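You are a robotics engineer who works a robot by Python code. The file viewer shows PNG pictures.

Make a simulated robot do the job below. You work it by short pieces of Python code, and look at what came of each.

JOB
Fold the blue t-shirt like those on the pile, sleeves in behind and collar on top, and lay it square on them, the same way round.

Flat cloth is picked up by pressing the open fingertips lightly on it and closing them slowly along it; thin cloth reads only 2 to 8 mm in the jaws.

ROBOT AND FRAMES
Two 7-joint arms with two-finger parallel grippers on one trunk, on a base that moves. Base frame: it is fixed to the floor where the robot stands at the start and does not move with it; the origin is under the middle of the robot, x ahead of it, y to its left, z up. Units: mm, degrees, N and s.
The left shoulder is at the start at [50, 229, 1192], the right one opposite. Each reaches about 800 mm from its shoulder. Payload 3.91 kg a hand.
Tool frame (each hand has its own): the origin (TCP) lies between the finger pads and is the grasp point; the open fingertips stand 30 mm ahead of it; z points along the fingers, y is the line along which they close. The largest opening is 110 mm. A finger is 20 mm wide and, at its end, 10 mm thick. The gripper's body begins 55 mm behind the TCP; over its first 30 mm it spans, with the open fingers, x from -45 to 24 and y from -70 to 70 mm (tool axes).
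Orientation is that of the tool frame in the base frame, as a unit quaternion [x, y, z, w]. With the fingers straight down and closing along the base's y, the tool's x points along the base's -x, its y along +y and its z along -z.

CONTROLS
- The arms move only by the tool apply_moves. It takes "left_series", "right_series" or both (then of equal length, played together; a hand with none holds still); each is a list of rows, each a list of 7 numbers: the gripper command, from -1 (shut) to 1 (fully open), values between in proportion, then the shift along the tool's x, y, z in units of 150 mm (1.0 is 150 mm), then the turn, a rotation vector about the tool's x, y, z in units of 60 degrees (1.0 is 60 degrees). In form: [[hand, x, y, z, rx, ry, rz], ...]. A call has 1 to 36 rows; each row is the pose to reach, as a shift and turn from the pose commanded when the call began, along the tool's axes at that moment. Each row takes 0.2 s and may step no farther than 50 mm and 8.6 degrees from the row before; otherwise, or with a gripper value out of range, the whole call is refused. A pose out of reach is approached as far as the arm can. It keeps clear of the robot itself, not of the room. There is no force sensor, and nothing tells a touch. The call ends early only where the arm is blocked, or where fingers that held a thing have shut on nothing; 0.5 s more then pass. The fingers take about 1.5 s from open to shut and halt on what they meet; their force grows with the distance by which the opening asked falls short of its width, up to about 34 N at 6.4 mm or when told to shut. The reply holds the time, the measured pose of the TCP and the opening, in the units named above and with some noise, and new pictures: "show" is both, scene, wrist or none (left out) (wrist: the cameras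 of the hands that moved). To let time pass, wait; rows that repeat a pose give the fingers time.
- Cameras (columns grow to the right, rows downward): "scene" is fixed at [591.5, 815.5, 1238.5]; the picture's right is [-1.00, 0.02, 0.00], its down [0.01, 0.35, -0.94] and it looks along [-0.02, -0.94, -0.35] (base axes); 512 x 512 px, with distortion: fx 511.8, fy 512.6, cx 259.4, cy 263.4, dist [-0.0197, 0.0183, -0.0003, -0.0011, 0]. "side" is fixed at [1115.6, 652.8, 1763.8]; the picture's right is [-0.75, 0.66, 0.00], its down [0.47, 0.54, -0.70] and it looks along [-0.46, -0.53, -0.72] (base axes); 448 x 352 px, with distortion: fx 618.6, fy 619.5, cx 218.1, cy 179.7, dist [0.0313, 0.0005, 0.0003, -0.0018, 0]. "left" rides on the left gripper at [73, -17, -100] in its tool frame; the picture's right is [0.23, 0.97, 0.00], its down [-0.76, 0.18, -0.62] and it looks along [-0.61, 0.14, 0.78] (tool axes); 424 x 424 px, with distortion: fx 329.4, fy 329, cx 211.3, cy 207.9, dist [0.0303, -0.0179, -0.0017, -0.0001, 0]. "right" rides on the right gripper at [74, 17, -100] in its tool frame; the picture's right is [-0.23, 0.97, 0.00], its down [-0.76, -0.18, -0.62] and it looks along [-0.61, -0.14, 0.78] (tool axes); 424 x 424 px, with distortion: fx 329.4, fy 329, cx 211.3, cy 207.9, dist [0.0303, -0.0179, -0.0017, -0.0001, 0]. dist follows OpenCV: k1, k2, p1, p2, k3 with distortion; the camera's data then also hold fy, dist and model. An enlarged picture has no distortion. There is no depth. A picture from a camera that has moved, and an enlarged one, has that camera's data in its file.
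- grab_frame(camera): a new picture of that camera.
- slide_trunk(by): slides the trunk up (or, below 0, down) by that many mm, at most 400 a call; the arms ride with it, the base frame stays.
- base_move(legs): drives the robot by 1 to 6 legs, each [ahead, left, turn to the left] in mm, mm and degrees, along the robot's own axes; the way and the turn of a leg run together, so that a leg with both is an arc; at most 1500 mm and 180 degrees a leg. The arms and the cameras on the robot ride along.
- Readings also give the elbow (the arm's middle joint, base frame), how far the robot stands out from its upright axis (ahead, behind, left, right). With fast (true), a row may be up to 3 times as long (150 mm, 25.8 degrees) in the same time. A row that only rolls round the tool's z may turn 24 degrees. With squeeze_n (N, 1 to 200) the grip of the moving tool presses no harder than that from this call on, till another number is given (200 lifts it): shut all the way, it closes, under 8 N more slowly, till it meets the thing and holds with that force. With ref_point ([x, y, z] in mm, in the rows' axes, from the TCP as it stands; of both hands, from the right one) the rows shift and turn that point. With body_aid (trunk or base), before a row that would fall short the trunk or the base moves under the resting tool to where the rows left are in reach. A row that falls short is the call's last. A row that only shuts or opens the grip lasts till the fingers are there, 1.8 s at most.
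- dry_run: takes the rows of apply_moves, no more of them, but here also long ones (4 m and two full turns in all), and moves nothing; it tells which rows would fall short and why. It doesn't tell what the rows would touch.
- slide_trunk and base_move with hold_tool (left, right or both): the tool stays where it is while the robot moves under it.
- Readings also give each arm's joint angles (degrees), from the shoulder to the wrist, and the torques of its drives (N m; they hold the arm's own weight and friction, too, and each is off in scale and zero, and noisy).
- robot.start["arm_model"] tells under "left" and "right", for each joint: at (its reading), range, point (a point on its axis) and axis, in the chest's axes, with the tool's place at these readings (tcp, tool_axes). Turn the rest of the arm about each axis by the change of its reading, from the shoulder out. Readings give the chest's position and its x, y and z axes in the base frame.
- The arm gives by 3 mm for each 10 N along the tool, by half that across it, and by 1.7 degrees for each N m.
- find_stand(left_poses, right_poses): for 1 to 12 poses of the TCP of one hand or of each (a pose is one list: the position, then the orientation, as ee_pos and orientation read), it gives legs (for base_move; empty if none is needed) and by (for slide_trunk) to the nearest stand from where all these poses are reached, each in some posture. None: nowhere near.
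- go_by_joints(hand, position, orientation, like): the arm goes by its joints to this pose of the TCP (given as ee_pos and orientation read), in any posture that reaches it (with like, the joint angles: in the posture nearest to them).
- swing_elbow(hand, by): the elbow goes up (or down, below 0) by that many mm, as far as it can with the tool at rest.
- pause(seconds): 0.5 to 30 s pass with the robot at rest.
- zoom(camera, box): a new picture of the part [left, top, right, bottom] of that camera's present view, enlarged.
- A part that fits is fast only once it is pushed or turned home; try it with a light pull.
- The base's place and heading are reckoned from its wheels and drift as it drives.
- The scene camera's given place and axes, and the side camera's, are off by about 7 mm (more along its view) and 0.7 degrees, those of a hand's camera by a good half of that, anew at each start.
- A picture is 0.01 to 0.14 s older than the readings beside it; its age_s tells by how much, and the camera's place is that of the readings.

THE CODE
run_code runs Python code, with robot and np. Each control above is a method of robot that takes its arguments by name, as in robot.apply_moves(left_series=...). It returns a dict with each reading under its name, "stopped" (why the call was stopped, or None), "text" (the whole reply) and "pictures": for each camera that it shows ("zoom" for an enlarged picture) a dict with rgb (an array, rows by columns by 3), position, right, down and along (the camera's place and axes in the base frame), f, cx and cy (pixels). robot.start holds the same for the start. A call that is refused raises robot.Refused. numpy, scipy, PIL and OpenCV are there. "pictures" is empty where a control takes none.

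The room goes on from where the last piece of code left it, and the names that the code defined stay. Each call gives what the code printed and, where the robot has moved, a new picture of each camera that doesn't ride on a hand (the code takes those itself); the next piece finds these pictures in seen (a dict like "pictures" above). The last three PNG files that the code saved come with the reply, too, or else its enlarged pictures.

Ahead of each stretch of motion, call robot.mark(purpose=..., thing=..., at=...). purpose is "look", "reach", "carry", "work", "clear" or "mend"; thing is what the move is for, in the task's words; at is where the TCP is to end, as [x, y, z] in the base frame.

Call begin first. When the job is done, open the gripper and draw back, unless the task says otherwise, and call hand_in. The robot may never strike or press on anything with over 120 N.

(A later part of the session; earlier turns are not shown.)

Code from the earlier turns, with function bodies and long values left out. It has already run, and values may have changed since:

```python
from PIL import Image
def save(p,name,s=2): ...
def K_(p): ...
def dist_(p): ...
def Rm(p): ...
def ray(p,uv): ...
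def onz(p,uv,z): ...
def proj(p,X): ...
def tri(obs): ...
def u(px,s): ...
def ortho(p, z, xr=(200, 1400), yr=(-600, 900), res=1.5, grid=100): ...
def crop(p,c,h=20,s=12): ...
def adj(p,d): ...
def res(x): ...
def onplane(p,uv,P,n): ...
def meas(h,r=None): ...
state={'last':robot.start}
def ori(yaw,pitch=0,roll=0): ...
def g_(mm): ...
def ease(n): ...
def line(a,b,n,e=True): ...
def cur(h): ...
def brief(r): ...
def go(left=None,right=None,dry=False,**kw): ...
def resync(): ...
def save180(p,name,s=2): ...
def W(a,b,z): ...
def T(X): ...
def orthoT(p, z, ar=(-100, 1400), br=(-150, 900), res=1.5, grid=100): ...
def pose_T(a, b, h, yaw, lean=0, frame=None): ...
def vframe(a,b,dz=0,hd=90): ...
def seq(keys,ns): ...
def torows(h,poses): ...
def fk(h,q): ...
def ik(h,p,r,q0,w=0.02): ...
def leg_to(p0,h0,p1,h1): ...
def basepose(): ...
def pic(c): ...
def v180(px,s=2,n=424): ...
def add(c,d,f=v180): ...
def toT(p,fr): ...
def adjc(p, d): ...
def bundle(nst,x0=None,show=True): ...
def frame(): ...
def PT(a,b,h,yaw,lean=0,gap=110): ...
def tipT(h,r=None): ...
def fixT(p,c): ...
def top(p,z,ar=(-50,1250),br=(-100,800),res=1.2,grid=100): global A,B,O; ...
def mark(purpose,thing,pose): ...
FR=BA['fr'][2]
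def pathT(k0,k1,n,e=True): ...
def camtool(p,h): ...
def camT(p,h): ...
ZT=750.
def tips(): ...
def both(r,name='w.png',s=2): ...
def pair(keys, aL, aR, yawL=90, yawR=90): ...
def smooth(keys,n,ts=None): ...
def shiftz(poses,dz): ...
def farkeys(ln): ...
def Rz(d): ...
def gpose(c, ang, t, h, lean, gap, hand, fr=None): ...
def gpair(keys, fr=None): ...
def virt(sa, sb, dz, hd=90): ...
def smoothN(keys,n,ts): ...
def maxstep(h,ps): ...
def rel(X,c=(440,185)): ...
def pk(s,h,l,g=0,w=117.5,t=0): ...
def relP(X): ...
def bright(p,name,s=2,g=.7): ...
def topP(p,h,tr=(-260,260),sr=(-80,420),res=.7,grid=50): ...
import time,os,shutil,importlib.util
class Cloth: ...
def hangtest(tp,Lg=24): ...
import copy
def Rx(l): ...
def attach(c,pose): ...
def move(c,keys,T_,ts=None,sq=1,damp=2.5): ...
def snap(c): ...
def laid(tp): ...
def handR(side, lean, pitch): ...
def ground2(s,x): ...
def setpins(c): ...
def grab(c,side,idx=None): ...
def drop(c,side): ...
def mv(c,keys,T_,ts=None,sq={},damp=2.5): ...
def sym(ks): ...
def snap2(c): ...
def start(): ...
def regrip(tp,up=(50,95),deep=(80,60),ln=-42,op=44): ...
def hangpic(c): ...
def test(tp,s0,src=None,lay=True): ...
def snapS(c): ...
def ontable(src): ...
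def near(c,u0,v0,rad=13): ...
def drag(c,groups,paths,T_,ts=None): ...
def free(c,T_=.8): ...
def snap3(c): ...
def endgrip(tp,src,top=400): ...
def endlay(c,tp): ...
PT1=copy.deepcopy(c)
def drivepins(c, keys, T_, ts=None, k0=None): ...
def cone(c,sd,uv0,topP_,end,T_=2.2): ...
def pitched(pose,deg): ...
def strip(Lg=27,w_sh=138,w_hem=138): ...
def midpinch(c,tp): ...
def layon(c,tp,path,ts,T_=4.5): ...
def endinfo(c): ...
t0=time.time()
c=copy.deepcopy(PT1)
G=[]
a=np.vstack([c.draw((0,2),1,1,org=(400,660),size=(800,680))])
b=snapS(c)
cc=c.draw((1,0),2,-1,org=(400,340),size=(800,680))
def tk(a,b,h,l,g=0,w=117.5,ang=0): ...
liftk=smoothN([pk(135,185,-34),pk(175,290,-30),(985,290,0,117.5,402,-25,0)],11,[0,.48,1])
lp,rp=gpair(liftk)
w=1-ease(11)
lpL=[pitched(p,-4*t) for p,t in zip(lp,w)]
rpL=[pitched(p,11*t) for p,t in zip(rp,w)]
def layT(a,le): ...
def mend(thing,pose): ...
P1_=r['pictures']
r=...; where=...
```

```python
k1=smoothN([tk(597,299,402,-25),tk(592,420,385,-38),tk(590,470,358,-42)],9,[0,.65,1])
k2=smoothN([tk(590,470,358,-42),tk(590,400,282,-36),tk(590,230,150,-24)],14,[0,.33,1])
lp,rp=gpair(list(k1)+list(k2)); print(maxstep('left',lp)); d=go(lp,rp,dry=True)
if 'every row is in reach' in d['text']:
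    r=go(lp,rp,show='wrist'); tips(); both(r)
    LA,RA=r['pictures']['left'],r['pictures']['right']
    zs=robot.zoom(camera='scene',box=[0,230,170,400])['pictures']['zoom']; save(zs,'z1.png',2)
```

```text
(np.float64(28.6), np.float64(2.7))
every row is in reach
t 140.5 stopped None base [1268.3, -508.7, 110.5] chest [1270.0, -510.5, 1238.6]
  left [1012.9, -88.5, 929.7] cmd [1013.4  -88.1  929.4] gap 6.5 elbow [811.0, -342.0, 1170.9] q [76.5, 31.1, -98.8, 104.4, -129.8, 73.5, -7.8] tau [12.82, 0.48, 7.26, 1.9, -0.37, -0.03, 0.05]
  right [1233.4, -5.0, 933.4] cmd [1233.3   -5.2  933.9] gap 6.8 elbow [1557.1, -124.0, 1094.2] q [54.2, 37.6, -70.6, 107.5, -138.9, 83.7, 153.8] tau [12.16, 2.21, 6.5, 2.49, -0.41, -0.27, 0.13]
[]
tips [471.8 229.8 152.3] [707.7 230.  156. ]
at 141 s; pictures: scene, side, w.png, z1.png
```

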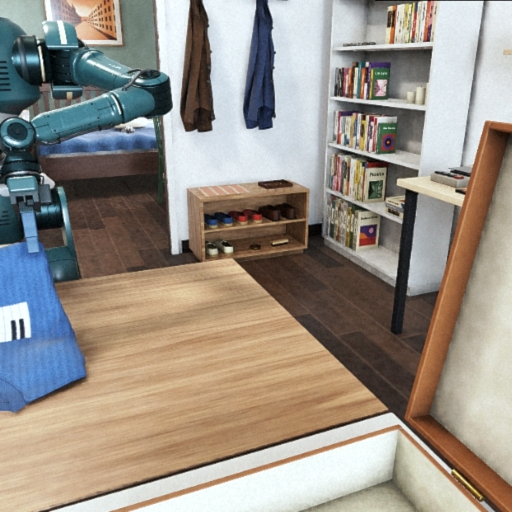

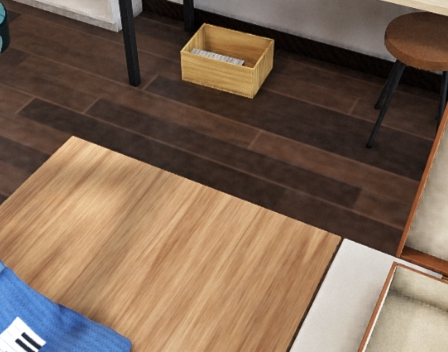

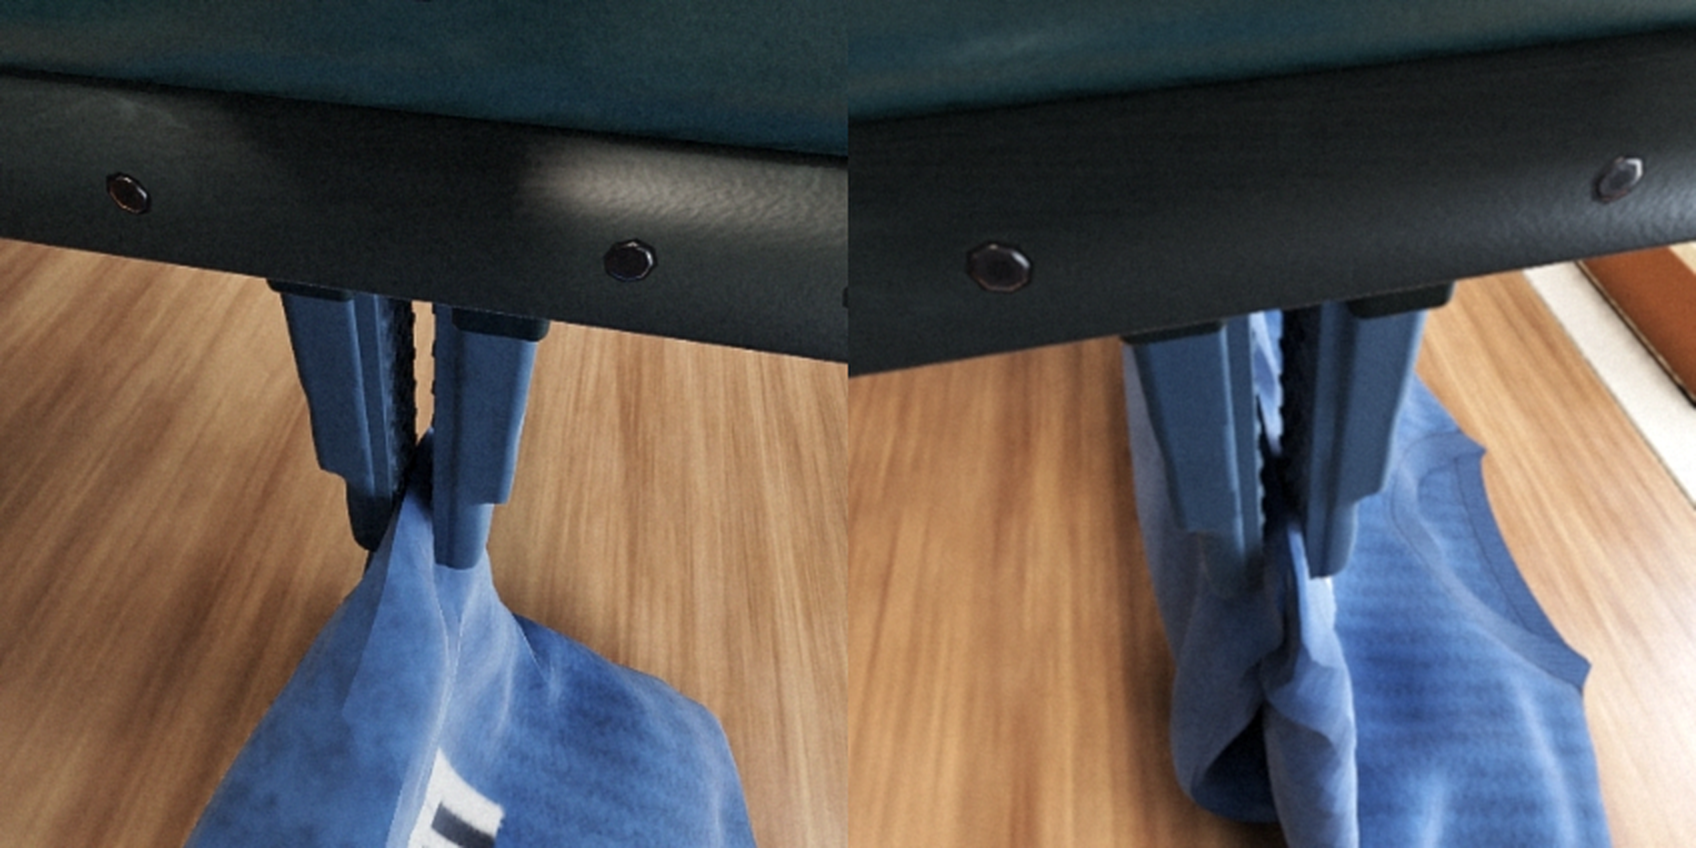

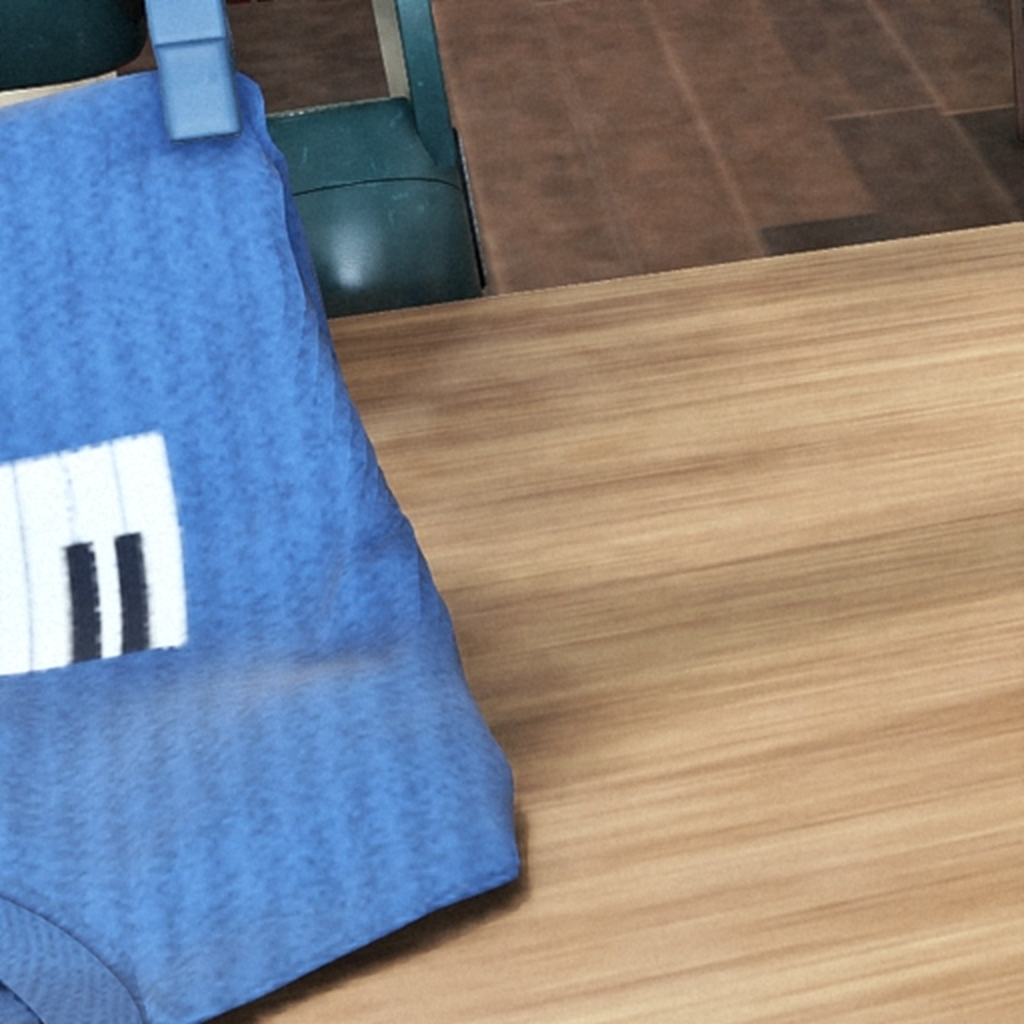

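```python
k3=list(smoothN([tk(590,230,150,-24),tk(590,85,42,-15),tk(590,48,20,-15)],12,[0,.82,1]))+[tk(590,48,20,-15,32)]
k4=list(smoothN([tk(590,48,20,-15,32),tk(590,40,55,-14,40),tk(590,70,130,-8,70,130),tk(590,240,170,0,90,175)],13,[0,.15,.42,1]))
lp,rp=gpair(k3+k4); print(maxstep('left',lp)); d=go(lp,rp,dry=True)
if 'every row is in reach' in d['text']:
    r=go(lp,rp,show='wrist'); tips(); both(r)
    LB,RB=r['pictures']['left'],r['pictures']['right']
    zs=robot.zoom(camera='scene',box=[0,250,130,380])['pictures']['zoom']; save(zs,'z1.png',2)
    zd=robot.zoom(camera='side',box=[0,230,150,352])['pictures']['zoom']
    Image.fromarray(np.hstack([top(p,762,ar=(350,850),br=(-30,450),res=.9,grid=50) for p in(fixT(zd,'side'),camT(LB,'left'),camT(RB,'right'))])).save('o.png')
```

```text
(np.float64(32.4), np.float64(2.5))
every row is in reach
t 147.3 stopped None base [1268.4, -508.7, 110.5] chest [1270.1, -510.7, 1238.5]
  left [951.7, -88.0, 952.0] cmd [951.8 -87.6 952. ] gap 90.7 elbow [804.0, -344.0, 1190.0] q [79.8, 32.6, -92.5, 85.9, -98.1, 81.7, -35.8] tau [14.14, 1.41, 7.23, 1.18, -0.17, -0.11, 0.11]
  right [1279.3, 35.7, 956.6] cmd [1279.3   35.9  956.5] gap 90.9 elbow [1544.0, -106.1, 1122.9] q [62.0, 36.2, -65.1, 87.5, -112.9, 95.8, 135.0] tau [13.53, 2.75, 6.53, 2.49, -0.18, -0.13, 0.26]
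[]
tips [414.6 239.6 172. ] [765.  239.9 176.6]
at 147 s; pictures: scene, side, w.png, z1.png, o.png
```

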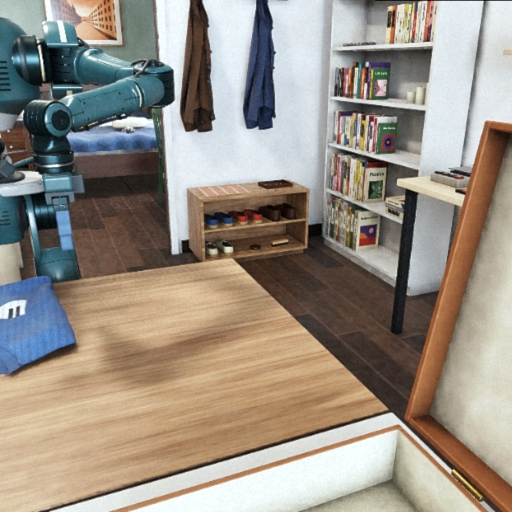

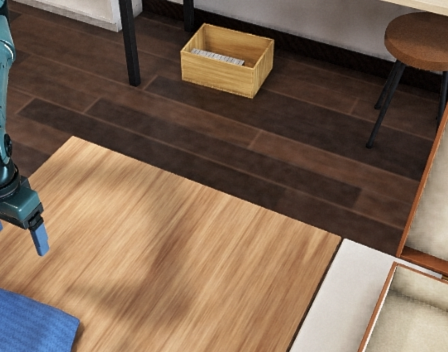

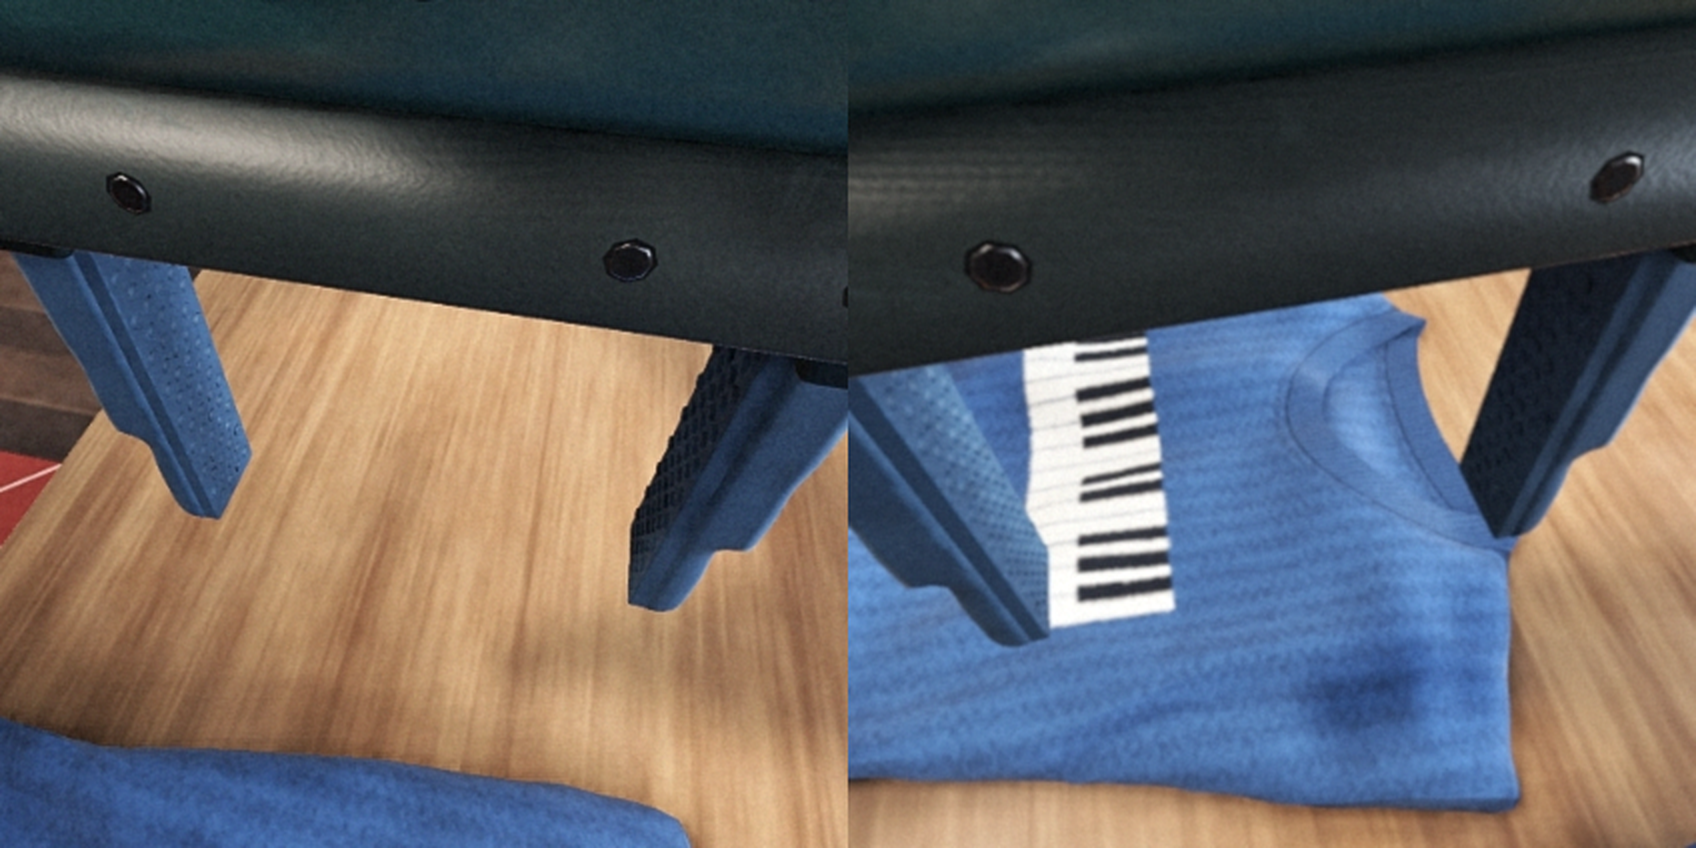

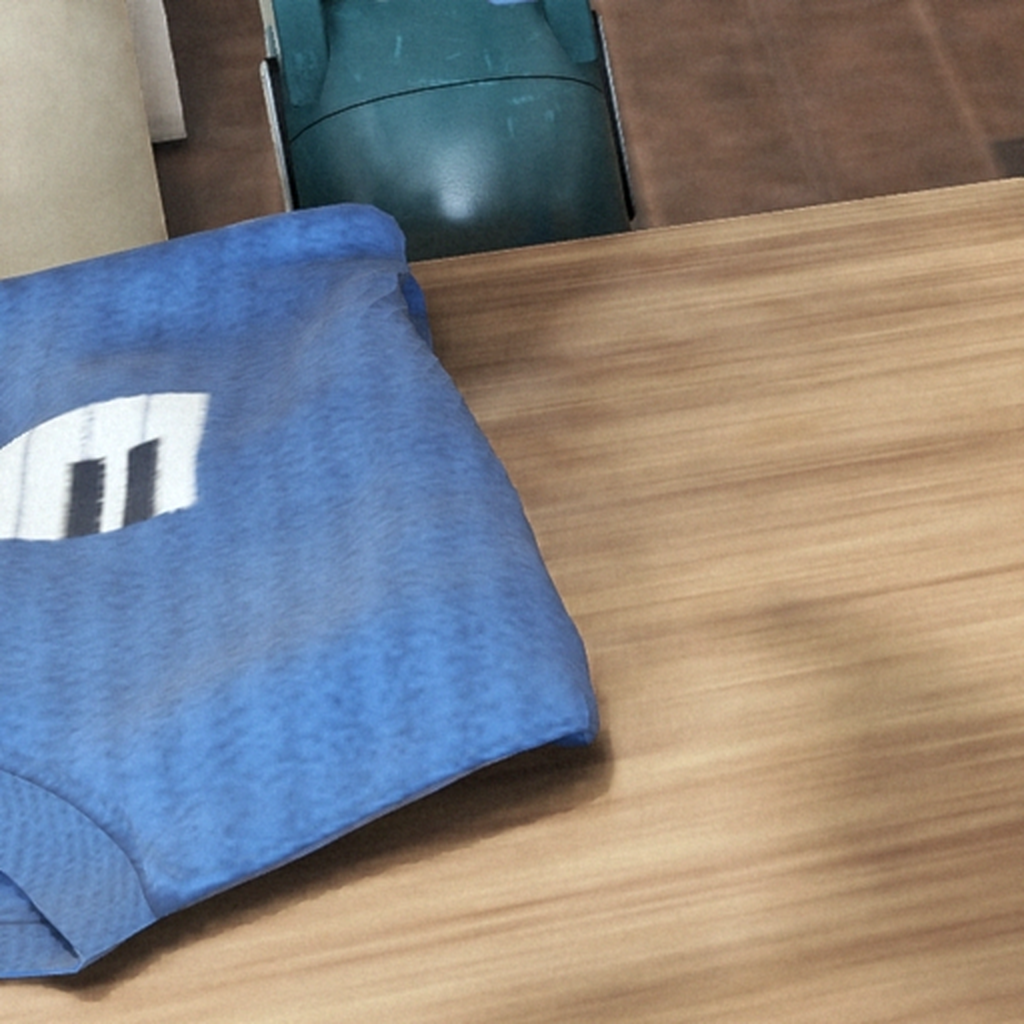

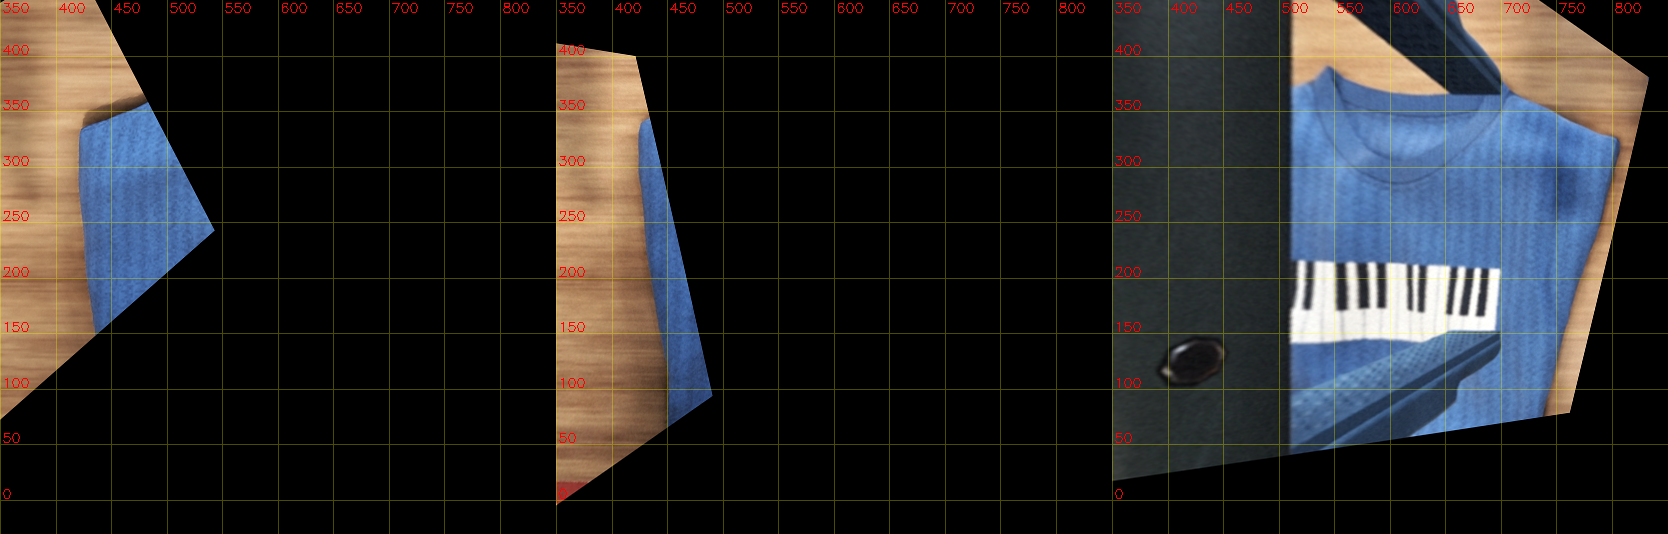

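```python
z1=robot.zoom(camera='scene',box=[0,305,85,390])['pictures']['zoom']
im=(255*(z1['rgb']/255.)**.6).astype(np.uint8); Image.fromarray(im).resize((900,900),Image.LANCZOS).save('z1.png')
cs=fixT(zs,'scene'); cd=fixT(zd,'side'); save(zd,'z2.png',2)
for z in(752,760,770,780): print(z,[onz(cs,u(p,2),z).round()[:2].tolist() for p in[(594,740),(480,765),(155,918),(80,972),(425,310)]])
print(fixT(seen['side'],'side')['position'].round(),cs['position'].round())
```

```text
752 [[421.0, 323.0], [446.0, 325.0], [514.0, 367.0], [528.0, 383.0], [447.0, 48.0]]
760 [[421.0, 338.0], [446.0, 340.0], [512.0, 381.0], [526.0, 397.0], [447.0, 67.0]]
770 [[421.0, 356.0], [445.0, 358.0], [511.0, 398.0], [524.0, 414.0], [447.0, 91.0]]
780 [[421.0, 375.0], [445.0, 377.0], [509.0, 416.0], [522.0, 432.0], [446.0, 116.0]]
[ 853.  849. 1766.] [ 430. 1208. 1231.]
at 147 s; pictures: z1.png, z2.png
```

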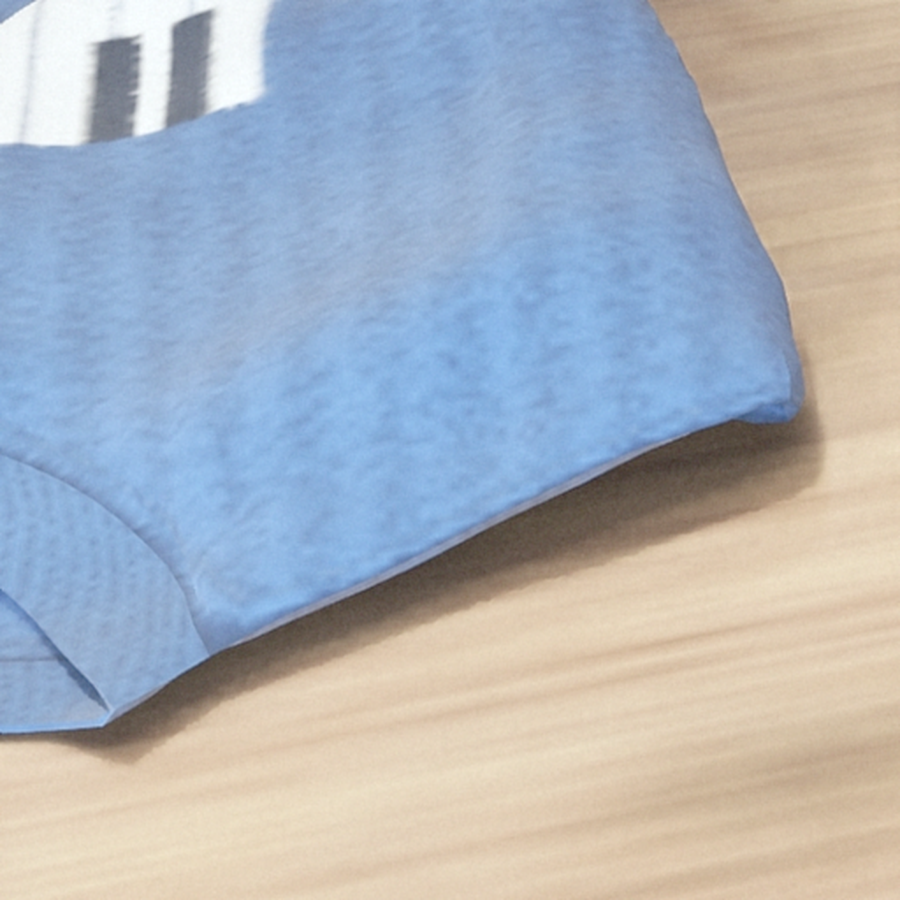

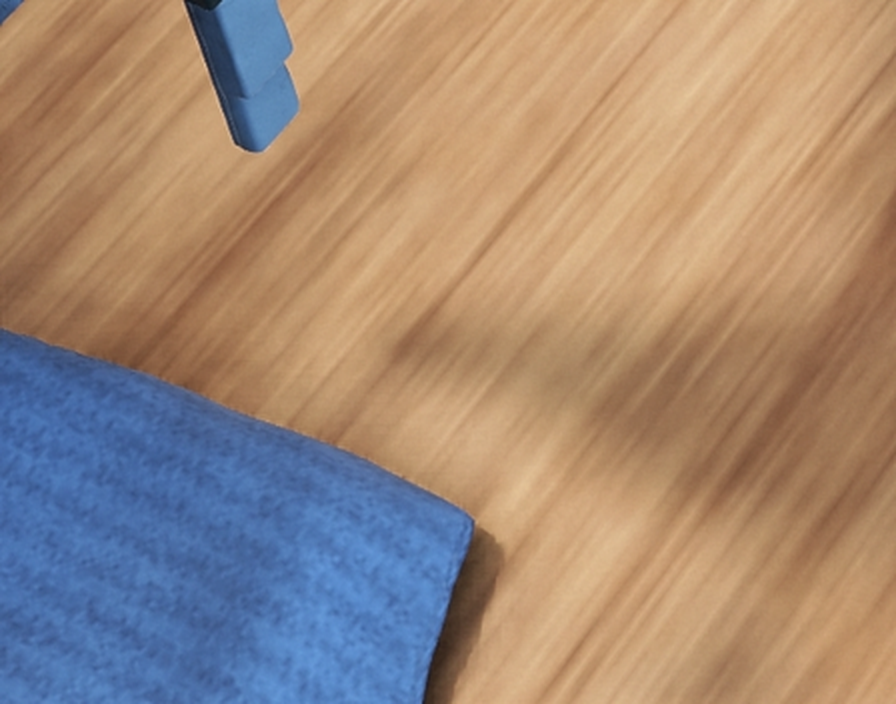

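```python
import inspect
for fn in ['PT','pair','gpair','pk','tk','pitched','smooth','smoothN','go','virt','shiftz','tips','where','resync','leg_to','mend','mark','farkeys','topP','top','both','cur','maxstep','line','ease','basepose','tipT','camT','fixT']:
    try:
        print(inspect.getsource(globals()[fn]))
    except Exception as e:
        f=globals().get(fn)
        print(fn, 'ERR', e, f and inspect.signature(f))
where(); tips()
```

```text
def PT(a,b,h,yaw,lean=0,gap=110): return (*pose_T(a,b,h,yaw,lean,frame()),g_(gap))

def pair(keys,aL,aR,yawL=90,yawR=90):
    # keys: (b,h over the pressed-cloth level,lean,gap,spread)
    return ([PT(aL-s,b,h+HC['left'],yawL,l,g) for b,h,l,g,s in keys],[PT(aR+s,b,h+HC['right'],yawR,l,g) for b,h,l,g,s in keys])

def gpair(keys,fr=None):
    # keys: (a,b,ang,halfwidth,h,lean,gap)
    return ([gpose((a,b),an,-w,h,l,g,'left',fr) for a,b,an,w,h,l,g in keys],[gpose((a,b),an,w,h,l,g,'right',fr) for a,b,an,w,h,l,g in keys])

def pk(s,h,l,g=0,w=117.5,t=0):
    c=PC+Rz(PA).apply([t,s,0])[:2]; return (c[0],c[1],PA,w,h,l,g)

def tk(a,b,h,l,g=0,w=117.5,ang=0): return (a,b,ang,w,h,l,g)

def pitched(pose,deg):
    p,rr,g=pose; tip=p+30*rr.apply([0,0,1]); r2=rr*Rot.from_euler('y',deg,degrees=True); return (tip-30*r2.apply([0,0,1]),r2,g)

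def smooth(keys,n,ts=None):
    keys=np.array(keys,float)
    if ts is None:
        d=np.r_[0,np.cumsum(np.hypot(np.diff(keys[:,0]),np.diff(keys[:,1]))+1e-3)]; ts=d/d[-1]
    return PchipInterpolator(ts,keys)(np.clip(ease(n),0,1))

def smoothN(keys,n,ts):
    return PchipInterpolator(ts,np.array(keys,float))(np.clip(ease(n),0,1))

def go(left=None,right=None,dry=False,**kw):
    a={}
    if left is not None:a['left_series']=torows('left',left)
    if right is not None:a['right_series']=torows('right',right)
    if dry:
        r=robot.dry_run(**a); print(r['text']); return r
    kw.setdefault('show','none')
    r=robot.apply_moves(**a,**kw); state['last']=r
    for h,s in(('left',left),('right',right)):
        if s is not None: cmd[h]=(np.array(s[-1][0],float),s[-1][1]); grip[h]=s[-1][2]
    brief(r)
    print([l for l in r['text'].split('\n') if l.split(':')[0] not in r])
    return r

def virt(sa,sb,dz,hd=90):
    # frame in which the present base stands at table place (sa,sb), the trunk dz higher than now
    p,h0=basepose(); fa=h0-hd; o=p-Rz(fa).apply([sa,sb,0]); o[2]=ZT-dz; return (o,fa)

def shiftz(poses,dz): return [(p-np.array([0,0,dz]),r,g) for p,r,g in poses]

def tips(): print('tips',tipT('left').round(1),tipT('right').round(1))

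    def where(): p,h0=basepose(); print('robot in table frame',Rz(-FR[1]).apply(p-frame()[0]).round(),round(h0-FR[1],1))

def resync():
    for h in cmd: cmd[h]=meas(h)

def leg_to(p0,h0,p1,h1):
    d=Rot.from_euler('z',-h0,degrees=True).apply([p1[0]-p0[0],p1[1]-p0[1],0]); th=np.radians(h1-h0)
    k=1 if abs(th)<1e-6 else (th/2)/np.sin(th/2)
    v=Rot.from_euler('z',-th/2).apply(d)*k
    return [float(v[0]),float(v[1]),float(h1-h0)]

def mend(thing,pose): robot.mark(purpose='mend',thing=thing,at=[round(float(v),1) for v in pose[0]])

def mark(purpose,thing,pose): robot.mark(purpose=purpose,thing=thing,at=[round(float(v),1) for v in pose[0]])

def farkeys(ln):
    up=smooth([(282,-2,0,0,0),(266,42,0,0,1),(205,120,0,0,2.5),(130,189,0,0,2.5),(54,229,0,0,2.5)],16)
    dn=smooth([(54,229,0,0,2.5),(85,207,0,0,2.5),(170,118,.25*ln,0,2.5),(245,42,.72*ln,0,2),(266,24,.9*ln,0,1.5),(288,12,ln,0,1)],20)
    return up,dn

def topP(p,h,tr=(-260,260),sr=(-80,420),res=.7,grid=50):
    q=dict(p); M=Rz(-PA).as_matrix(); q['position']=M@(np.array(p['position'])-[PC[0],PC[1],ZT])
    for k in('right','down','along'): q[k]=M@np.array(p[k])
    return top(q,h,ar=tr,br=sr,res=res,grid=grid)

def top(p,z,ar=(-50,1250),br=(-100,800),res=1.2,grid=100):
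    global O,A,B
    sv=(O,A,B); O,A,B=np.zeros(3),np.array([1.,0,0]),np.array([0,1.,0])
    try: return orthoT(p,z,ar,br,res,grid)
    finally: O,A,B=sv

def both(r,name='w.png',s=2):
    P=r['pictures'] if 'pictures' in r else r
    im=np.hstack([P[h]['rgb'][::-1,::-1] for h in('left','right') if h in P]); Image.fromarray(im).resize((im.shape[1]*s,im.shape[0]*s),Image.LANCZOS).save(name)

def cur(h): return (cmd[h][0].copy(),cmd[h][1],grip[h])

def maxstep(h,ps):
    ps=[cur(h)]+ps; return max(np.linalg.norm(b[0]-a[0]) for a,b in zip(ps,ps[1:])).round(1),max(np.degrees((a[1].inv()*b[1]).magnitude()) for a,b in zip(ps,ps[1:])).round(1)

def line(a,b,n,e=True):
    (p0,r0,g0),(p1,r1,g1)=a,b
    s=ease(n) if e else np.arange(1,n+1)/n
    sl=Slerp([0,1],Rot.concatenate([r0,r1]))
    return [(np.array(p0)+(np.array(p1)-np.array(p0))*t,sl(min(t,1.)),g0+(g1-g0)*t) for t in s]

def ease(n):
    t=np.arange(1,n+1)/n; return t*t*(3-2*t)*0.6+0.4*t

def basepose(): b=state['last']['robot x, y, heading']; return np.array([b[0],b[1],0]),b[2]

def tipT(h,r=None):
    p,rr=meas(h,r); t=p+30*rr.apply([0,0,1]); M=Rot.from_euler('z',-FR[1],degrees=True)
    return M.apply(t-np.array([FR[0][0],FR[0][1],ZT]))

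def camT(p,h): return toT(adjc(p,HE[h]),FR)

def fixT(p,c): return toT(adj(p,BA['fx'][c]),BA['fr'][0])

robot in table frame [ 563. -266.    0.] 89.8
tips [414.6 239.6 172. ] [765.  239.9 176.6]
at 147 s; pictures: none, as the robot has not moved
```

```python
P={c:pic(c) for c in ['left','right','scene','side']}
both(P,'w.png',2)
ims=[top(camT(P[h],h),6,ar=(330,900),br=(-20,450),res=.7,grid=50) for h in ('left','right')]
print(type(ims[0]))
try:
    Image.fromarray(np.hstack([np.array(i) for i in ims])).save('t.png')
except Exception as e: print(e)
Image.fromarray(np.hstack([P['scene']['rgb'],np.pad(P['side']['rgb'],((0,160),(0,0),(0,0)))])).resize((1920,1024)).save('f.png')
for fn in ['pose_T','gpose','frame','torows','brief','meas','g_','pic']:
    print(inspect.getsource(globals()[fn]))
print(state['last']['text'])
```

```text
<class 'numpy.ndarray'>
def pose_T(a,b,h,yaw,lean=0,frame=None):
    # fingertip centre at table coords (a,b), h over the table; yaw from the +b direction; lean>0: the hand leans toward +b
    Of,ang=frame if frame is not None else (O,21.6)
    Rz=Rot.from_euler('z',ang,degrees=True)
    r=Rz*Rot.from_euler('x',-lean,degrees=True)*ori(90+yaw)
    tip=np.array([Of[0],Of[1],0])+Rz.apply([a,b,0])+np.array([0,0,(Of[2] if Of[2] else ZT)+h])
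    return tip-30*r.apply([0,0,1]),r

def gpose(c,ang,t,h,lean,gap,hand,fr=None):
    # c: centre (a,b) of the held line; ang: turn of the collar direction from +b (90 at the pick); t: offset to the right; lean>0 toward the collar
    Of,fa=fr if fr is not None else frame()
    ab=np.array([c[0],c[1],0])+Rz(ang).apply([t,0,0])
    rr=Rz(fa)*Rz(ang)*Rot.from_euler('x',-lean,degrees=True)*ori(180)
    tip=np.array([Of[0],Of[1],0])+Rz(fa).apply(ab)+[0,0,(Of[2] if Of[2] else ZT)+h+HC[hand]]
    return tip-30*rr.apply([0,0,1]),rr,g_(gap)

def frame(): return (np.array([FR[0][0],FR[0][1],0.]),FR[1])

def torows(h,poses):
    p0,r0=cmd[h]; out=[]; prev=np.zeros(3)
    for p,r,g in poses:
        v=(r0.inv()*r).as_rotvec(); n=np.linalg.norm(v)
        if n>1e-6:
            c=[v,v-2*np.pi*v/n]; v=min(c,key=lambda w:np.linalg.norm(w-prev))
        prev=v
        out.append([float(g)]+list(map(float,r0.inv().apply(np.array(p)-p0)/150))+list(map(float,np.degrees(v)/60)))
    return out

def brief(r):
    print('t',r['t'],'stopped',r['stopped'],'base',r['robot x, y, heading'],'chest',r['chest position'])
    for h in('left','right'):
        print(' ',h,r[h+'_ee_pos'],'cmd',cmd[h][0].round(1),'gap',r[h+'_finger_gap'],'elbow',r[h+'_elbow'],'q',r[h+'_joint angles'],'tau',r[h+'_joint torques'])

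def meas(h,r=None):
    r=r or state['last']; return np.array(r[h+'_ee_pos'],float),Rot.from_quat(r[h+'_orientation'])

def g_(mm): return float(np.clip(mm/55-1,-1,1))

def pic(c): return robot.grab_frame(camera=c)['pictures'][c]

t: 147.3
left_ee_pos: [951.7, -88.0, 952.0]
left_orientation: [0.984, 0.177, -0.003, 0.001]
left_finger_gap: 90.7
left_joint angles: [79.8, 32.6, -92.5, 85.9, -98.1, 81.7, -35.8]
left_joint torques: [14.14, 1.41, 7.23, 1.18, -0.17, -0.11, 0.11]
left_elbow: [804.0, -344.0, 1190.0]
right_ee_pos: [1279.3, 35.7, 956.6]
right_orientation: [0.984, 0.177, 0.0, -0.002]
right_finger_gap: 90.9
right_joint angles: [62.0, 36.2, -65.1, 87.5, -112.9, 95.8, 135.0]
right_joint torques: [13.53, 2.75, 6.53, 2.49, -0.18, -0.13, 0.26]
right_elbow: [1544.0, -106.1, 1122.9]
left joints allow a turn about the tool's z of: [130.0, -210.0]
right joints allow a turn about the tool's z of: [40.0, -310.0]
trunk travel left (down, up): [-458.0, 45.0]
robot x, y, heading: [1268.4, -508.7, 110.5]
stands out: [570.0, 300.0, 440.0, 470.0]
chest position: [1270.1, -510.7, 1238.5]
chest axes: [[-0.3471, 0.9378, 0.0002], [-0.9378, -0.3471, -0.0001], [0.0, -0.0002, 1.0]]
at 147 s; pictures: w.png, t.png, f.png
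```

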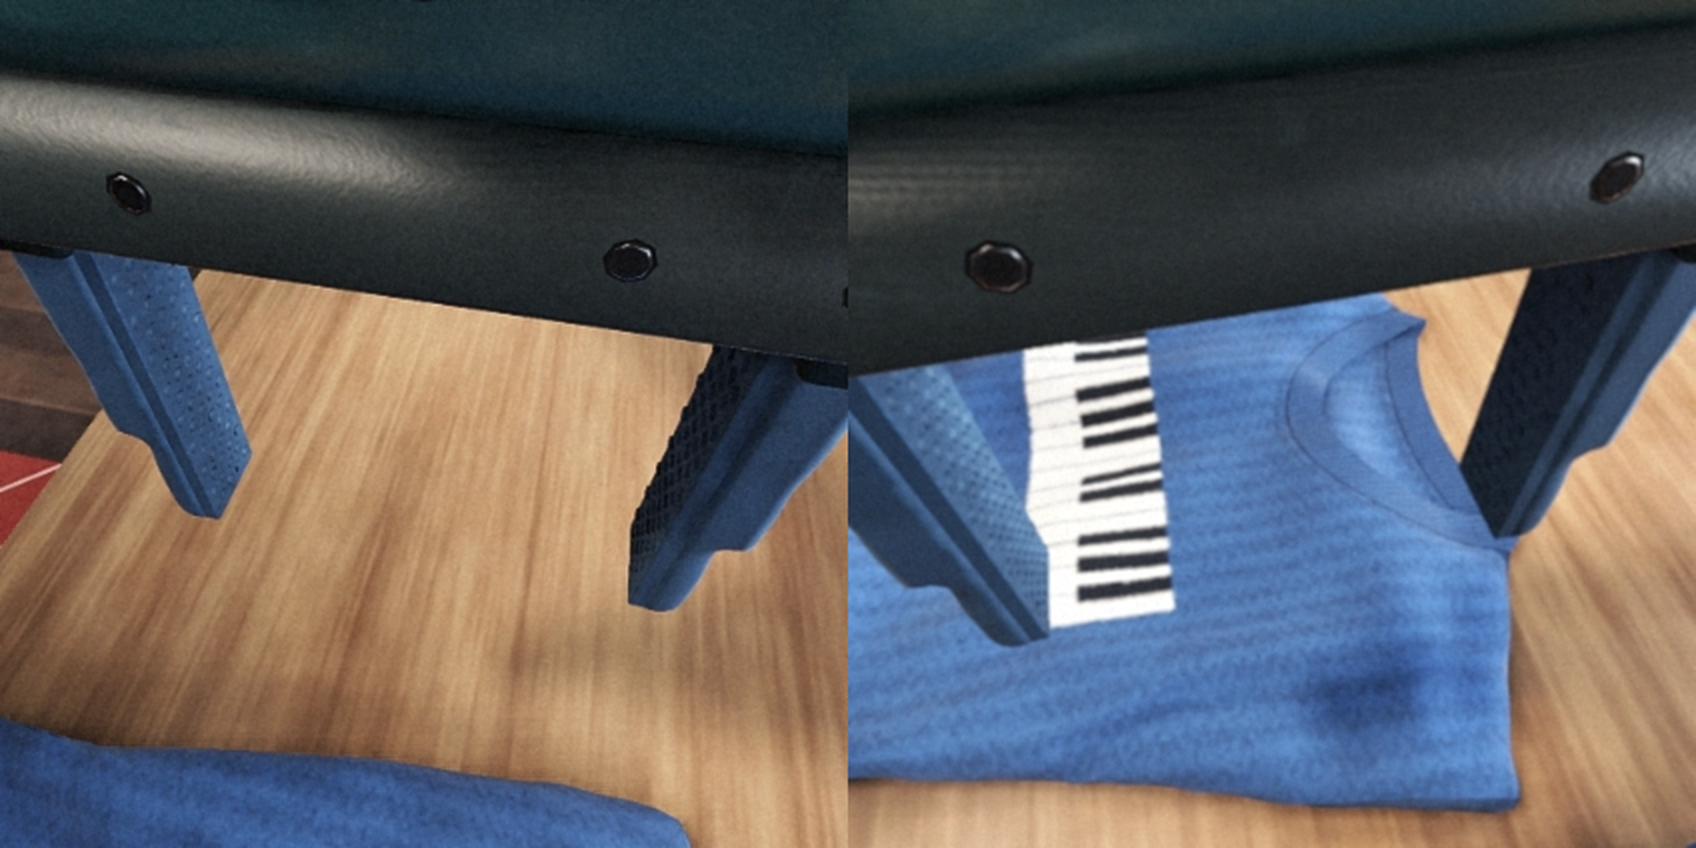

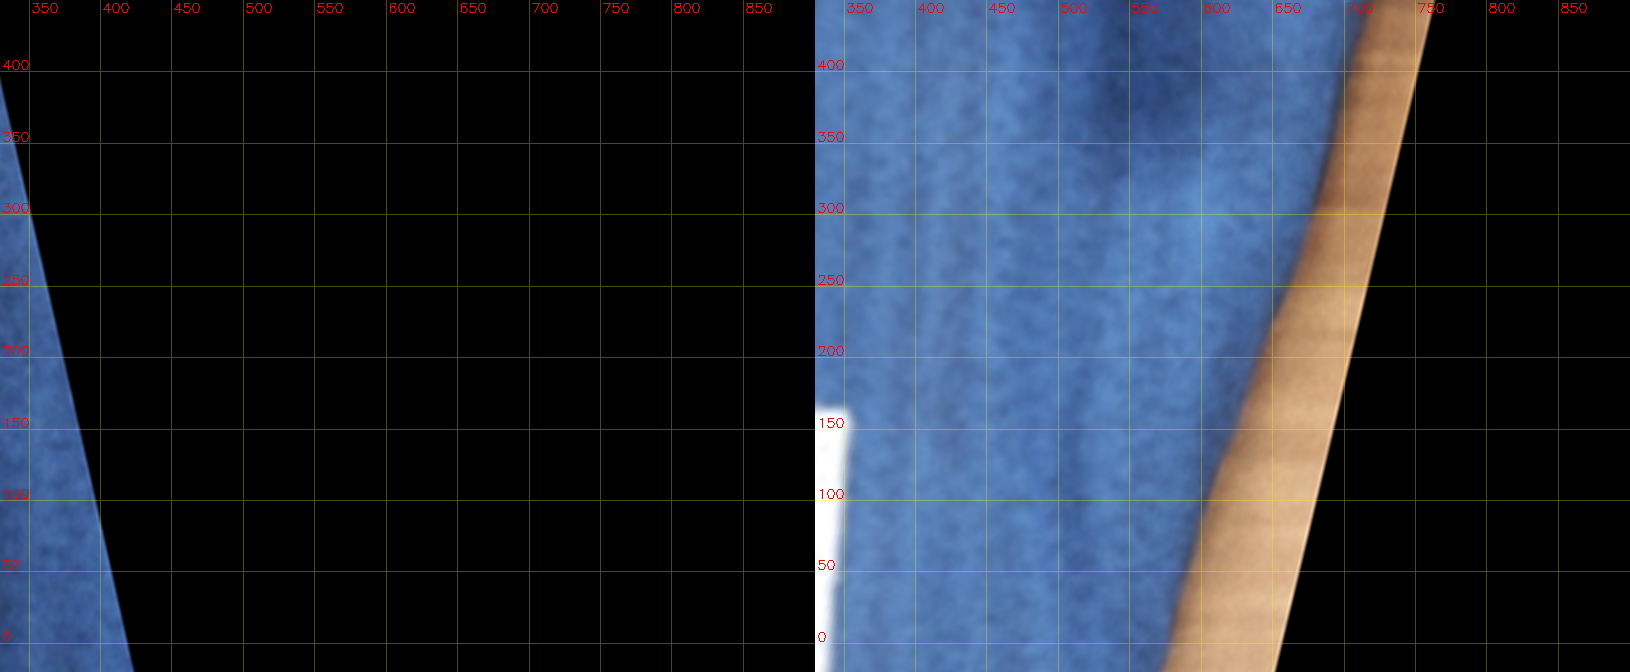

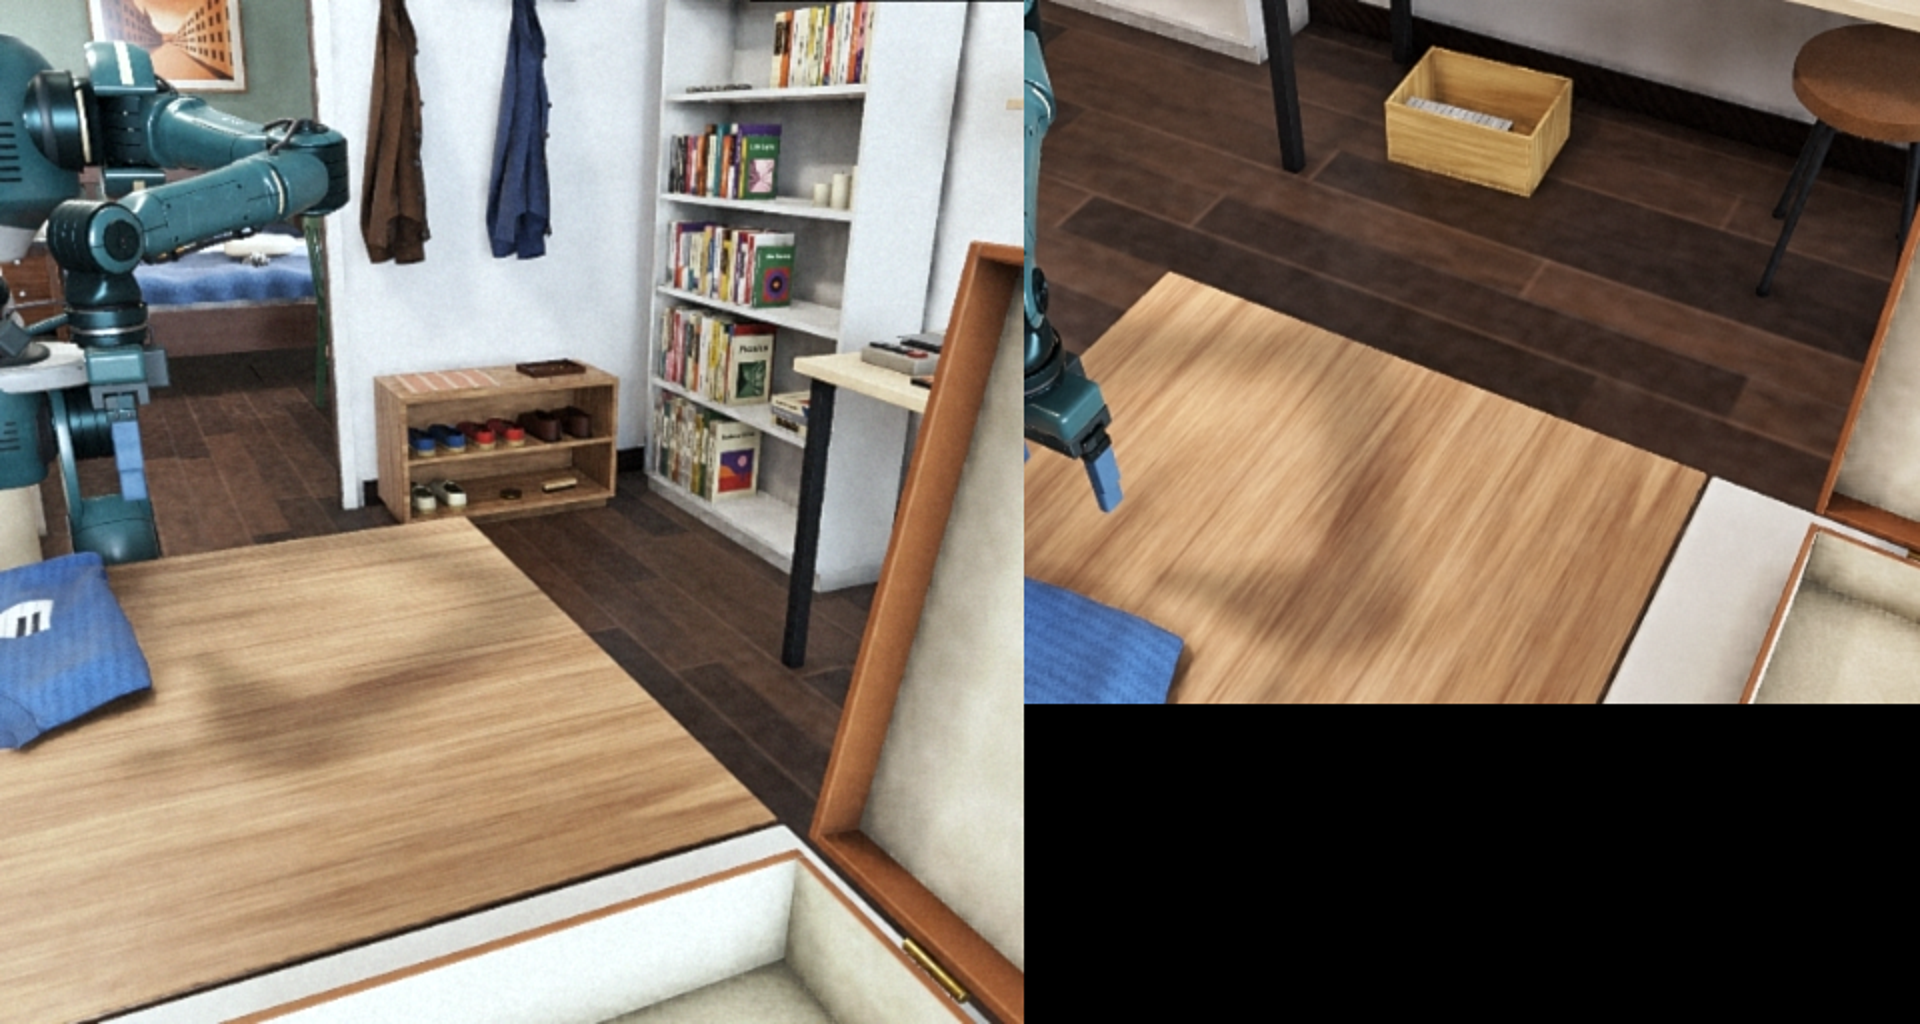

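```python
print(camT(P['left'],'left')['position'])
ims=[top(camT(P[h],h),ZT+8,ar=(330,900),br=(-20,450),res=.7,grid=50) for h in ('left','right')]
Image.fromarray(np.hstack(ims)).save('t.png')
ims=[top(fixT(P[c],c),ZT+8,ar=(330,700),br=(-20,450),res=.6,grid=50) for c in ('scene','side')]
Image.fromarray(np.hstack(ims)).save('t2.png')
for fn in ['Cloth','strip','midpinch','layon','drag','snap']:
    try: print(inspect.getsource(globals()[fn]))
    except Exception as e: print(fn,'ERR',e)
```

```text
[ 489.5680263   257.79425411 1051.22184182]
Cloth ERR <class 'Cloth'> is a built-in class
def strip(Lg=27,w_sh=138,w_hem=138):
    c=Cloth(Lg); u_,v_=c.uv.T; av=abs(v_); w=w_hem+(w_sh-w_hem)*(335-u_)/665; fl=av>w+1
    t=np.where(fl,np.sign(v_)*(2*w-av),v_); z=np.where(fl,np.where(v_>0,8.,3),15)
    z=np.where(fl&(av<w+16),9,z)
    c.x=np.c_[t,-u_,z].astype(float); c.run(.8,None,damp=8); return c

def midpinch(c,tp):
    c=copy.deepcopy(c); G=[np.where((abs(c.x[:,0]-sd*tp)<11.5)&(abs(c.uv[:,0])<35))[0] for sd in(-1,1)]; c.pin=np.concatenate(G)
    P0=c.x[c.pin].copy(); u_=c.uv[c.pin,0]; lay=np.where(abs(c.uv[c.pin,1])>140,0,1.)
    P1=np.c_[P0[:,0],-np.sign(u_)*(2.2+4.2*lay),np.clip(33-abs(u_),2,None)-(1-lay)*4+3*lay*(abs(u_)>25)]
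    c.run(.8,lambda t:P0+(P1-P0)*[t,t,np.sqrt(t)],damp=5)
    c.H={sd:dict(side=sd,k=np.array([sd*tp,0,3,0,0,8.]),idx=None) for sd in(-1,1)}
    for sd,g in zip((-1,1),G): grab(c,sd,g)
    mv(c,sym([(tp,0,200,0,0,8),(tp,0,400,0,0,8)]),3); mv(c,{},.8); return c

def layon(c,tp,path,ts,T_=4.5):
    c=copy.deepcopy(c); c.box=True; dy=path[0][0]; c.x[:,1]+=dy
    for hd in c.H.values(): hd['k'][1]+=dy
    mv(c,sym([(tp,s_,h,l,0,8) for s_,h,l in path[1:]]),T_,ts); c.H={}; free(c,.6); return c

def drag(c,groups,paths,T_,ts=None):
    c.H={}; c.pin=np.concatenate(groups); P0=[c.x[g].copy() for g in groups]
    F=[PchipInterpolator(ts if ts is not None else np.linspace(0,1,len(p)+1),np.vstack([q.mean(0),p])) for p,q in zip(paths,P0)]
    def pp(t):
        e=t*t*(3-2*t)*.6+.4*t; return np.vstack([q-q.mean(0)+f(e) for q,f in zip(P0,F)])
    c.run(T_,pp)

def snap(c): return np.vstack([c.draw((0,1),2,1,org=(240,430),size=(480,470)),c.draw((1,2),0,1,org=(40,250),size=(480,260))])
at 147 s; pictures: t.png, t2.png
```

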